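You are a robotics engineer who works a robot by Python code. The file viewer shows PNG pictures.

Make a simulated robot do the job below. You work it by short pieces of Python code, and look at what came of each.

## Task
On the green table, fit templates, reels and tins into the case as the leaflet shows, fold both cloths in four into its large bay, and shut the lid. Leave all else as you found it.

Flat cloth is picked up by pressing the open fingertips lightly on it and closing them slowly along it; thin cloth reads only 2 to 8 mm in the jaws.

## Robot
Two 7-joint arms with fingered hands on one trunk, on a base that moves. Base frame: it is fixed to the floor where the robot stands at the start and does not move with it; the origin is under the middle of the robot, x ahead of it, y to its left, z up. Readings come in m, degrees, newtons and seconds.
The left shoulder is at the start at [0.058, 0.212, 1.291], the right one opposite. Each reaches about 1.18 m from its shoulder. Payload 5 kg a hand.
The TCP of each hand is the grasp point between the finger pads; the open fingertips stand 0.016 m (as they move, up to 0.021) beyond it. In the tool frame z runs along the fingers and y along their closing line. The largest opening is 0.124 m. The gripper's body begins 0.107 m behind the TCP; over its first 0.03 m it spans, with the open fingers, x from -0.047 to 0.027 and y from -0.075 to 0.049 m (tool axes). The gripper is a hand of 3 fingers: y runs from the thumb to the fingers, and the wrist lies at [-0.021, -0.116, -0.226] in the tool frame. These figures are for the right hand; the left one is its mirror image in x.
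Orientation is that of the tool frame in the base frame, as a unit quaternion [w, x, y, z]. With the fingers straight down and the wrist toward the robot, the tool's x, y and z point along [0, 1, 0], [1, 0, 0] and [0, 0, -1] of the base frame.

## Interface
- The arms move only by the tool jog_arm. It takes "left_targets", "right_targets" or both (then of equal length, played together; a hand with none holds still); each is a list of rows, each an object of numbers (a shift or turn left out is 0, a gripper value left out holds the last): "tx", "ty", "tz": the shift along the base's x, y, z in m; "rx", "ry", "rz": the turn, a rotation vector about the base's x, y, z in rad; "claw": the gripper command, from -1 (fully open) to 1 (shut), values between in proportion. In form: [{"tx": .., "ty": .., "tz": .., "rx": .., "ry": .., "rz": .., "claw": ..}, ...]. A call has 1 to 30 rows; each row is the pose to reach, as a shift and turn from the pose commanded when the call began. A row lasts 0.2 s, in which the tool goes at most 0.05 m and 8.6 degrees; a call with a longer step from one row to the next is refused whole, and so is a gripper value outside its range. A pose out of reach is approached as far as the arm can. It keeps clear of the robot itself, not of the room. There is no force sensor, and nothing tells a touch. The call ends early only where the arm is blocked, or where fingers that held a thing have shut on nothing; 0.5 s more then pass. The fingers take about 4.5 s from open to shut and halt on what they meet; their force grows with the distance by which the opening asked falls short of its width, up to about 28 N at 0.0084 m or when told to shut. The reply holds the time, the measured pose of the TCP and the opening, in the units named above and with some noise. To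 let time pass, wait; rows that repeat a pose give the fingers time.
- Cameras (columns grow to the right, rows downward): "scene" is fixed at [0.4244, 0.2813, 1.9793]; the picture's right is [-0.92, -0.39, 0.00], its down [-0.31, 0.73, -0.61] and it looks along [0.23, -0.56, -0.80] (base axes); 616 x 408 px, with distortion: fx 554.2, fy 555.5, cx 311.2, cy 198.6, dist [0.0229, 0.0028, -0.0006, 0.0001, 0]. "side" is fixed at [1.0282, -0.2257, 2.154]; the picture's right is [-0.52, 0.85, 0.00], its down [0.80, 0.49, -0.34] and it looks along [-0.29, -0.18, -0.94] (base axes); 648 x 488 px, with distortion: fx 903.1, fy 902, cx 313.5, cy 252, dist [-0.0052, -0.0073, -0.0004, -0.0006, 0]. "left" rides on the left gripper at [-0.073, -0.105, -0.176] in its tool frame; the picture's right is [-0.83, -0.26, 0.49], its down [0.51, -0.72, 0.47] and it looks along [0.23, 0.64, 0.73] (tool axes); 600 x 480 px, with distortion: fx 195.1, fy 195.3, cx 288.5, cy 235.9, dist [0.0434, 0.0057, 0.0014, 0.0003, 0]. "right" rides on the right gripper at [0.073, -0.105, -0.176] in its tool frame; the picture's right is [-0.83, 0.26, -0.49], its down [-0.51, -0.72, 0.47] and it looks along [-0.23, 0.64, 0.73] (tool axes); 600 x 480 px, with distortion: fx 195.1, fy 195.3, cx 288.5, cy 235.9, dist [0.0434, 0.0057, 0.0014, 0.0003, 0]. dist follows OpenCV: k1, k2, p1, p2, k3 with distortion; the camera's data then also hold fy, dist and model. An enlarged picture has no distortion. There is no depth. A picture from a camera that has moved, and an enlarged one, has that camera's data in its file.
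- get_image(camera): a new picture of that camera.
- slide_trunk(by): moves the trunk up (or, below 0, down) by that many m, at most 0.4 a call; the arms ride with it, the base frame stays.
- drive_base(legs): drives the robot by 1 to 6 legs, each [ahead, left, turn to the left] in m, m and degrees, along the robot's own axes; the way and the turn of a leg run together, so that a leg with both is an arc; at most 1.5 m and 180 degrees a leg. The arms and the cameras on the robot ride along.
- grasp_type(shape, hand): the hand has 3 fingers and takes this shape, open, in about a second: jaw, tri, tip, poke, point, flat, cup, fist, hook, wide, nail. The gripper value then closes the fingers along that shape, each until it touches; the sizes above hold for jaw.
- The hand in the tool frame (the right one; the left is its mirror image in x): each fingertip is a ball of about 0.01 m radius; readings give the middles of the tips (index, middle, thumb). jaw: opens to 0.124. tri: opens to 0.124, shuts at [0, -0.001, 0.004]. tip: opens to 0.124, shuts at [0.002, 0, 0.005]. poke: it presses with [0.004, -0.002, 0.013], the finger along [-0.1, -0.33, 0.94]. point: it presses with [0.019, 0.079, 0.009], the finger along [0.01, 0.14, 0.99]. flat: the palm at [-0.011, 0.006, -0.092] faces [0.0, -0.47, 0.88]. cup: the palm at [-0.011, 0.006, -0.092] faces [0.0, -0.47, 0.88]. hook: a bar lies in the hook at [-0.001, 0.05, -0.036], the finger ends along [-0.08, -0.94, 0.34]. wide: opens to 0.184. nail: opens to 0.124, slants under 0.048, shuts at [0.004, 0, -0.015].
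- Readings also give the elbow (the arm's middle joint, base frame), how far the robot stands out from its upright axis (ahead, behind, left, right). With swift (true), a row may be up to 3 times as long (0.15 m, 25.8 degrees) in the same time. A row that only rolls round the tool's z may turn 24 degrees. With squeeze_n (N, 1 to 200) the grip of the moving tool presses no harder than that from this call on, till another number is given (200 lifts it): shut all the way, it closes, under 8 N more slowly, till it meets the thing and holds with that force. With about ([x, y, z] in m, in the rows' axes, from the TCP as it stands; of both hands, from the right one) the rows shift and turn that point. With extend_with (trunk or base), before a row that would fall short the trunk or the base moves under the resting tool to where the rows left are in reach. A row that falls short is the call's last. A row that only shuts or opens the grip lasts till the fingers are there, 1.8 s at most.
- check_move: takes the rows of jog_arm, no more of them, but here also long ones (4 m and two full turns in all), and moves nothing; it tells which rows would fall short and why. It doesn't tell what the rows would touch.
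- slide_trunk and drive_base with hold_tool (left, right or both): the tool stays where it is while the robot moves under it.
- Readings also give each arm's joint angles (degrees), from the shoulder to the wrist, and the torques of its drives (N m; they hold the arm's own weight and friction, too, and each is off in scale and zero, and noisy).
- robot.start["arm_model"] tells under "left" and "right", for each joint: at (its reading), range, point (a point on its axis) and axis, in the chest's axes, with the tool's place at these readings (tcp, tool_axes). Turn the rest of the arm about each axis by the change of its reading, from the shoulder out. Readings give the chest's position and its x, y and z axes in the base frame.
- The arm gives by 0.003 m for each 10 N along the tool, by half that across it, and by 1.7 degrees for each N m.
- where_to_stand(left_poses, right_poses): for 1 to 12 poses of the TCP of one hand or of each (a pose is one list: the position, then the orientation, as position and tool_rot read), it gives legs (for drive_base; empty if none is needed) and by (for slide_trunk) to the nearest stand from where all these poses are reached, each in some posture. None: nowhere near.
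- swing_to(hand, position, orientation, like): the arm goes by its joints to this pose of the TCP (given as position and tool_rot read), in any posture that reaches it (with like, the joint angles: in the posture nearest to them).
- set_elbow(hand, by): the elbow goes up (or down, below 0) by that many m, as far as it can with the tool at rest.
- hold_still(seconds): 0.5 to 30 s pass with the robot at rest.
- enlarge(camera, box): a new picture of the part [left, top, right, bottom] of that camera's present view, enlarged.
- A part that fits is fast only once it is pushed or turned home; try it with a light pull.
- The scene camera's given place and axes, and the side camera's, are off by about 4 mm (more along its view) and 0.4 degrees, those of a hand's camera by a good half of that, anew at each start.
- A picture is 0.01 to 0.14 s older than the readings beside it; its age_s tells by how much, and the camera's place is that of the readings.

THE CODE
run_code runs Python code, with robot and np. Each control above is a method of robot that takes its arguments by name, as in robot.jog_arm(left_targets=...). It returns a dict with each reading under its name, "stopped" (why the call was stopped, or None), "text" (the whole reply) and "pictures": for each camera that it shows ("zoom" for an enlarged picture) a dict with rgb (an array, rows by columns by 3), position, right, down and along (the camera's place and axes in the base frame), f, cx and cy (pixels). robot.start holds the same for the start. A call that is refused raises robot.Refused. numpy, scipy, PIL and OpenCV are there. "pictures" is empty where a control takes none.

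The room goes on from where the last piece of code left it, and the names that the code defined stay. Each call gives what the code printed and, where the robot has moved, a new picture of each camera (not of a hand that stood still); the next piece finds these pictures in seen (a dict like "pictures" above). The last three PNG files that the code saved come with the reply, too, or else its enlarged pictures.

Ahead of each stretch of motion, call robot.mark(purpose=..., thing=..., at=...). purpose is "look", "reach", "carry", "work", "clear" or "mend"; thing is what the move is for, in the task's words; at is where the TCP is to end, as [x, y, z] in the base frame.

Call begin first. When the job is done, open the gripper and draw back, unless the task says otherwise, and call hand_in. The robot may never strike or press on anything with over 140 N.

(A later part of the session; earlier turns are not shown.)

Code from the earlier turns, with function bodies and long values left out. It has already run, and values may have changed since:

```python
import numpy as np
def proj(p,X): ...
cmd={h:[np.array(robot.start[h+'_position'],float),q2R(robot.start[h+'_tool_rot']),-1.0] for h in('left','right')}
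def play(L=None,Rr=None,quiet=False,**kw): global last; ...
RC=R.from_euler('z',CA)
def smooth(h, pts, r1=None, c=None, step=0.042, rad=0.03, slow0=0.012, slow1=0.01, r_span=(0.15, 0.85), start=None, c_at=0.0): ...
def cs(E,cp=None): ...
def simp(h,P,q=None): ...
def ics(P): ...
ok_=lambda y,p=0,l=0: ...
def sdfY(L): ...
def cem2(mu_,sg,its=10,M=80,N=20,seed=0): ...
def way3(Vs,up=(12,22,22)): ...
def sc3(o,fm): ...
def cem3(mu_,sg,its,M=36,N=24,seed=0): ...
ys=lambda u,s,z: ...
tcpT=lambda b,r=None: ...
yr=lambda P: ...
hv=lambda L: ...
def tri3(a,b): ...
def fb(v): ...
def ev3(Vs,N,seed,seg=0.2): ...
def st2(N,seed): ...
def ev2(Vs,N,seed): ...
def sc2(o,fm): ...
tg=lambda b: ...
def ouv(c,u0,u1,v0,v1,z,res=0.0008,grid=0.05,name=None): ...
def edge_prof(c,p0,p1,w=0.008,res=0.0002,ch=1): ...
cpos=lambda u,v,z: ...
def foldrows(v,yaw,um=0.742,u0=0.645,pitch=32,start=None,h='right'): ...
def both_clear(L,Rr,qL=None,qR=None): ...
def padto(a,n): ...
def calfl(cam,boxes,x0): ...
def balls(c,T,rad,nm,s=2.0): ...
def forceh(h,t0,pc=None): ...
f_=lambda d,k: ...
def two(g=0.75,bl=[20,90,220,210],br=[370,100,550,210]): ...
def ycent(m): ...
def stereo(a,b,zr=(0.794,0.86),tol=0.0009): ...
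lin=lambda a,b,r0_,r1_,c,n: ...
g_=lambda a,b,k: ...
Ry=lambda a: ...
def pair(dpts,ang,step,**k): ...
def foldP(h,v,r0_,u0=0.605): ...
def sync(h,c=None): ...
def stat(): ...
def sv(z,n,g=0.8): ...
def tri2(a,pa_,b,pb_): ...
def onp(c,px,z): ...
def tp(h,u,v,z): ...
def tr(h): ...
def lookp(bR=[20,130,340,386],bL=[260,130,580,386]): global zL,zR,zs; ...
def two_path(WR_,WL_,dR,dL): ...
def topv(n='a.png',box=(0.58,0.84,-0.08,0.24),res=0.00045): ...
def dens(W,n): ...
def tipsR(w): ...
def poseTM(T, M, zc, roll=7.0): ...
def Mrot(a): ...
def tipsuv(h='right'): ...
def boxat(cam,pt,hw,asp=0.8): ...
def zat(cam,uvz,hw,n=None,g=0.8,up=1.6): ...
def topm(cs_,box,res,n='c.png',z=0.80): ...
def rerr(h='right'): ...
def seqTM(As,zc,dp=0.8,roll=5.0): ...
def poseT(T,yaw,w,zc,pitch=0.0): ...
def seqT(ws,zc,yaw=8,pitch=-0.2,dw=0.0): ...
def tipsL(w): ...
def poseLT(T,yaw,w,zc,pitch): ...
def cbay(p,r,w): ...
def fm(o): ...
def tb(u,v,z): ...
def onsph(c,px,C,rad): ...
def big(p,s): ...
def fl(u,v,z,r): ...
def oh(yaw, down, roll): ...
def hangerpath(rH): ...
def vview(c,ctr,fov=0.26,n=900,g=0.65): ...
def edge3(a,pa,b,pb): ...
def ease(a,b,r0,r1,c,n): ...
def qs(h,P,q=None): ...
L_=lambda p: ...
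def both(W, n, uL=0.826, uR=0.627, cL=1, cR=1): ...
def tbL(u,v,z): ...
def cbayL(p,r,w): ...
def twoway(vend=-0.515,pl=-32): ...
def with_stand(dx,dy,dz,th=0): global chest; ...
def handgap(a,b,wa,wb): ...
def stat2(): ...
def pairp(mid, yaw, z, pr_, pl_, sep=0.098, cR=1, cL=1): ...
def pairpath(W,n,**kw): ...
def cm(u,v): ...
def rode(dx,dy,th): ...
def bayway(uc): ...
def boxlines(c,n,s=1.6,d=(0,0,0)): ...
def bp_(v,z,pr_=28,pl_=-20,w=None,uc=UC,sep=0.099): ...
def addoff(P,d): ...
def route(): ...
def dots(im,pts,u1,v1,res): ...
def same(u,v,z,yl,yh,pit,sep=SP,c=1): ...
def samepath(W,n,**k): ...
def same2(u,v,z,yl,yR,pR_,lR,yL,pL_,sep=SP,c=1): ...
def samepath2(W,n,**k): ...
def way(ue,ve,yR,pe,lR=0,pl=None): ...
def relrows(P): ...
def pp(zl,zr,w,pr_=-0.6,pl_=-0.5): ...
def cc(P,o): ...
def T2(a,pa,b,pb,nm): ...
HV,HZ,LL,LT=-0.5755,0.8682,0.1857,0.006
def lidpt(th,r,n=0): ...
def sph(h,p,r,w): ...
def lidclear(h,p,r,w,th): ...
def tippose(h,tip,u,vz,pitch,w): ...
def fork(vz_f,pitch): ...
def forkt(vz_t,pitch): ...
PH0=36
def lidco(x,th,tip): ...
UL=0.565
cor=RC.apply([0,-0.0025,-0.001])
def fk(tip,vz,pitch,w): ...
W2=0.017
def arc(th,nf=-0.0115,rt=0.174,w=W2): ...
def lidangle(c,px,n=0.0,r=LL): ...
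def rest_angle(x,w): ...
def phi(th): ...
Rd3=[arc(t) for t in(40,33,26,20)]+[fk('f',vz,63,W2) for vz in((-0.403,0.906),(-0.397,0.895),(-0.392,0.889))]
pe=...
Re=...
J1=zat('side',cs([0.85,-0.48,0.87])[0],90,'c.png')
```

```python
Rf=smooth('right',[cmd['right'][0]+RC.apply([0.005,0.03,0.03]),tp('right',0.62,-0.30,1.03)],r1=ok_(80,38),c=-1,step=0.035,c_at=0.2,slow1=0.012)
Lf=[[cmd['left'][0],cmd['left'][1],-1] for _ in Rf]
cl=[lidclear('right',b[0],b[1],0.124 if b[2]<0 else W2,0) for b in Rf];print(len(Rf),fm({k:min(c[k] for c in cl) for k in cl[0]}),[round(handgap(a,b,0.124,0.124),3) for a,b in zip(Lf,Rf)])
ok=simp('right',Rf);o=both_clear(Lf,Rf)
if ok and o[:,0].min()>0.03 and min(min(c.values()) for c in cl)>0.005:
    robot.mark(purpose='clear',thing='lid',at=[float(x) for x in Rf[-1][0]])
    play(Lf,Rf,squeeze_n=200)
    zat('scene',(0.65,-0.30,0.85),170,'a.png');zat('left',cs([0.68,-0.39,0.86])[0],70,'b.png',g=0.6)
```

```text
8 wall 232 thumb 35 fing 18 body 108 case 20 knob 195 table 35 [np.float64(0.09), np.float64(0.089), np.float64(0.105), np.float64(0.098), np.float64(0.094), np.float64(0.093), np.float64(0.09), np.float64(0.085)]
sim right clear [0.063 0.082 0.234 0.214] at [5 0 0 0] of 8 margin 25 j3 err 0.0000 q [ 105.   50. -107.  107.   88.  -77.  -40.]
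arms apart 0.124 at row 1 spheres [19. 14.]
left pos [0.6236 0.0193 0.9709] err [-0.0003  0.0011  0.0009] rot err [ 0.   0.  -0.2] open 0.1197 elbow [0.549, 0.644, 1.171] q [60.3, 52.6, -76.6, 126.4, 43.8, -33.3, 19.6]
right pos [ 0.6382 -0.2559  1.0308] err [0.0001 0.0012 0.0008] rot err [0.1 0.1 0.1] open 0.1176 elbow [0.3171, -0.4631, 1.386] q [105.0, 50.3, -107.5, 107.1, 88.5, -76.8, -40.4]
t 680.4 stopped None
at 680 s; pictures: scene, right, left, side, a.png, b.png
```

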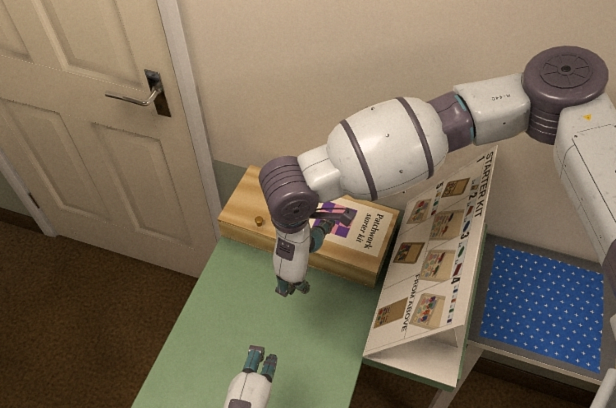

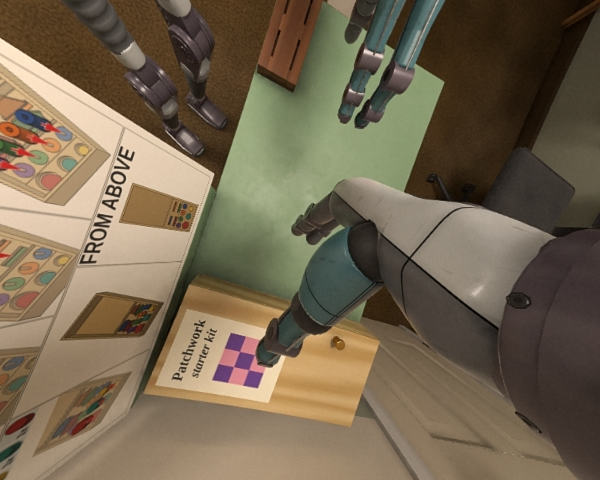

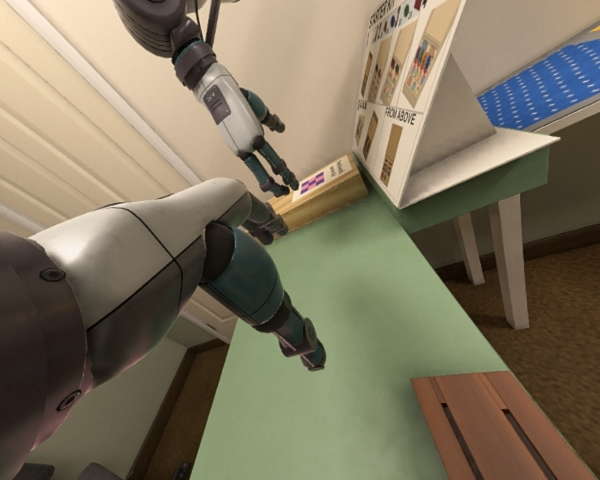

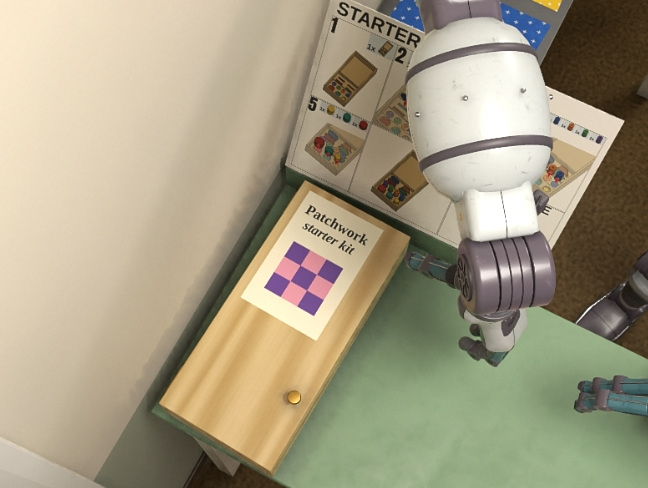

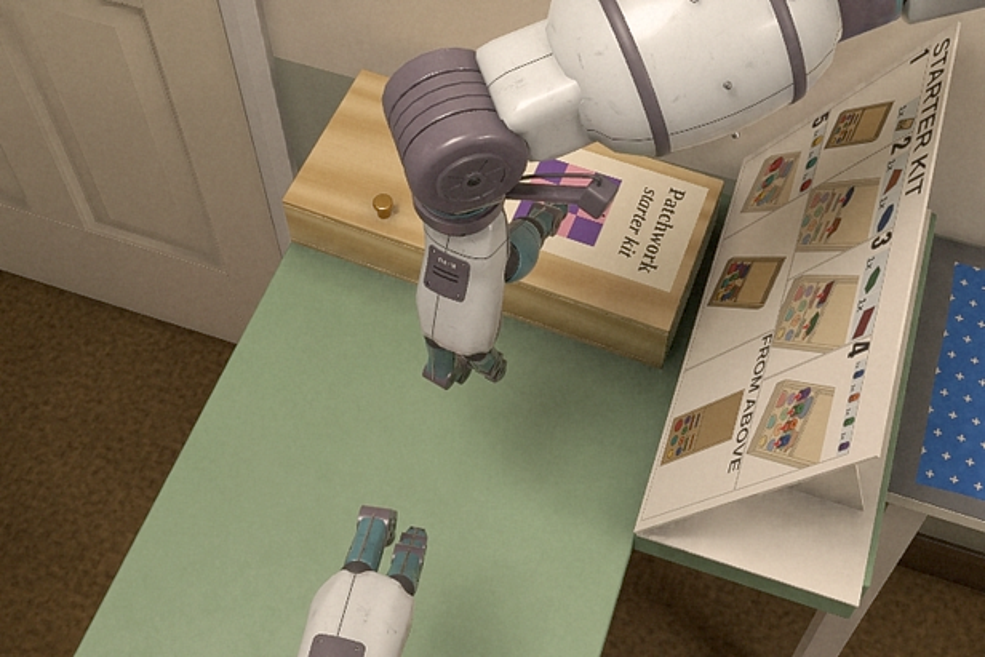

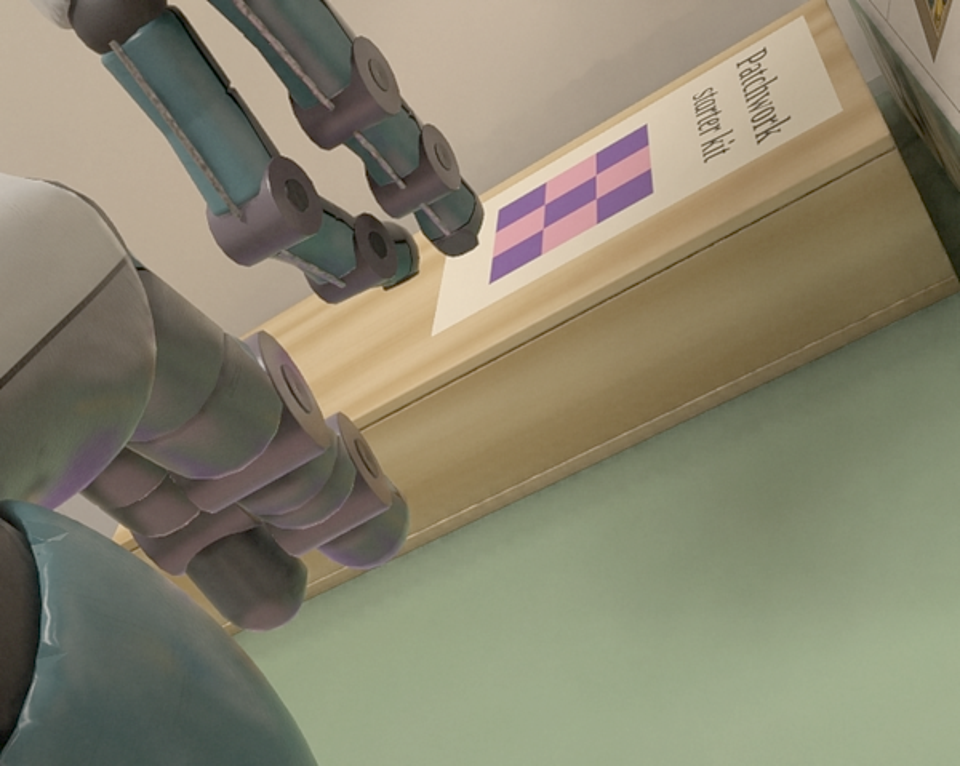

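Request:
hand_in()

```text
Handed in.
```

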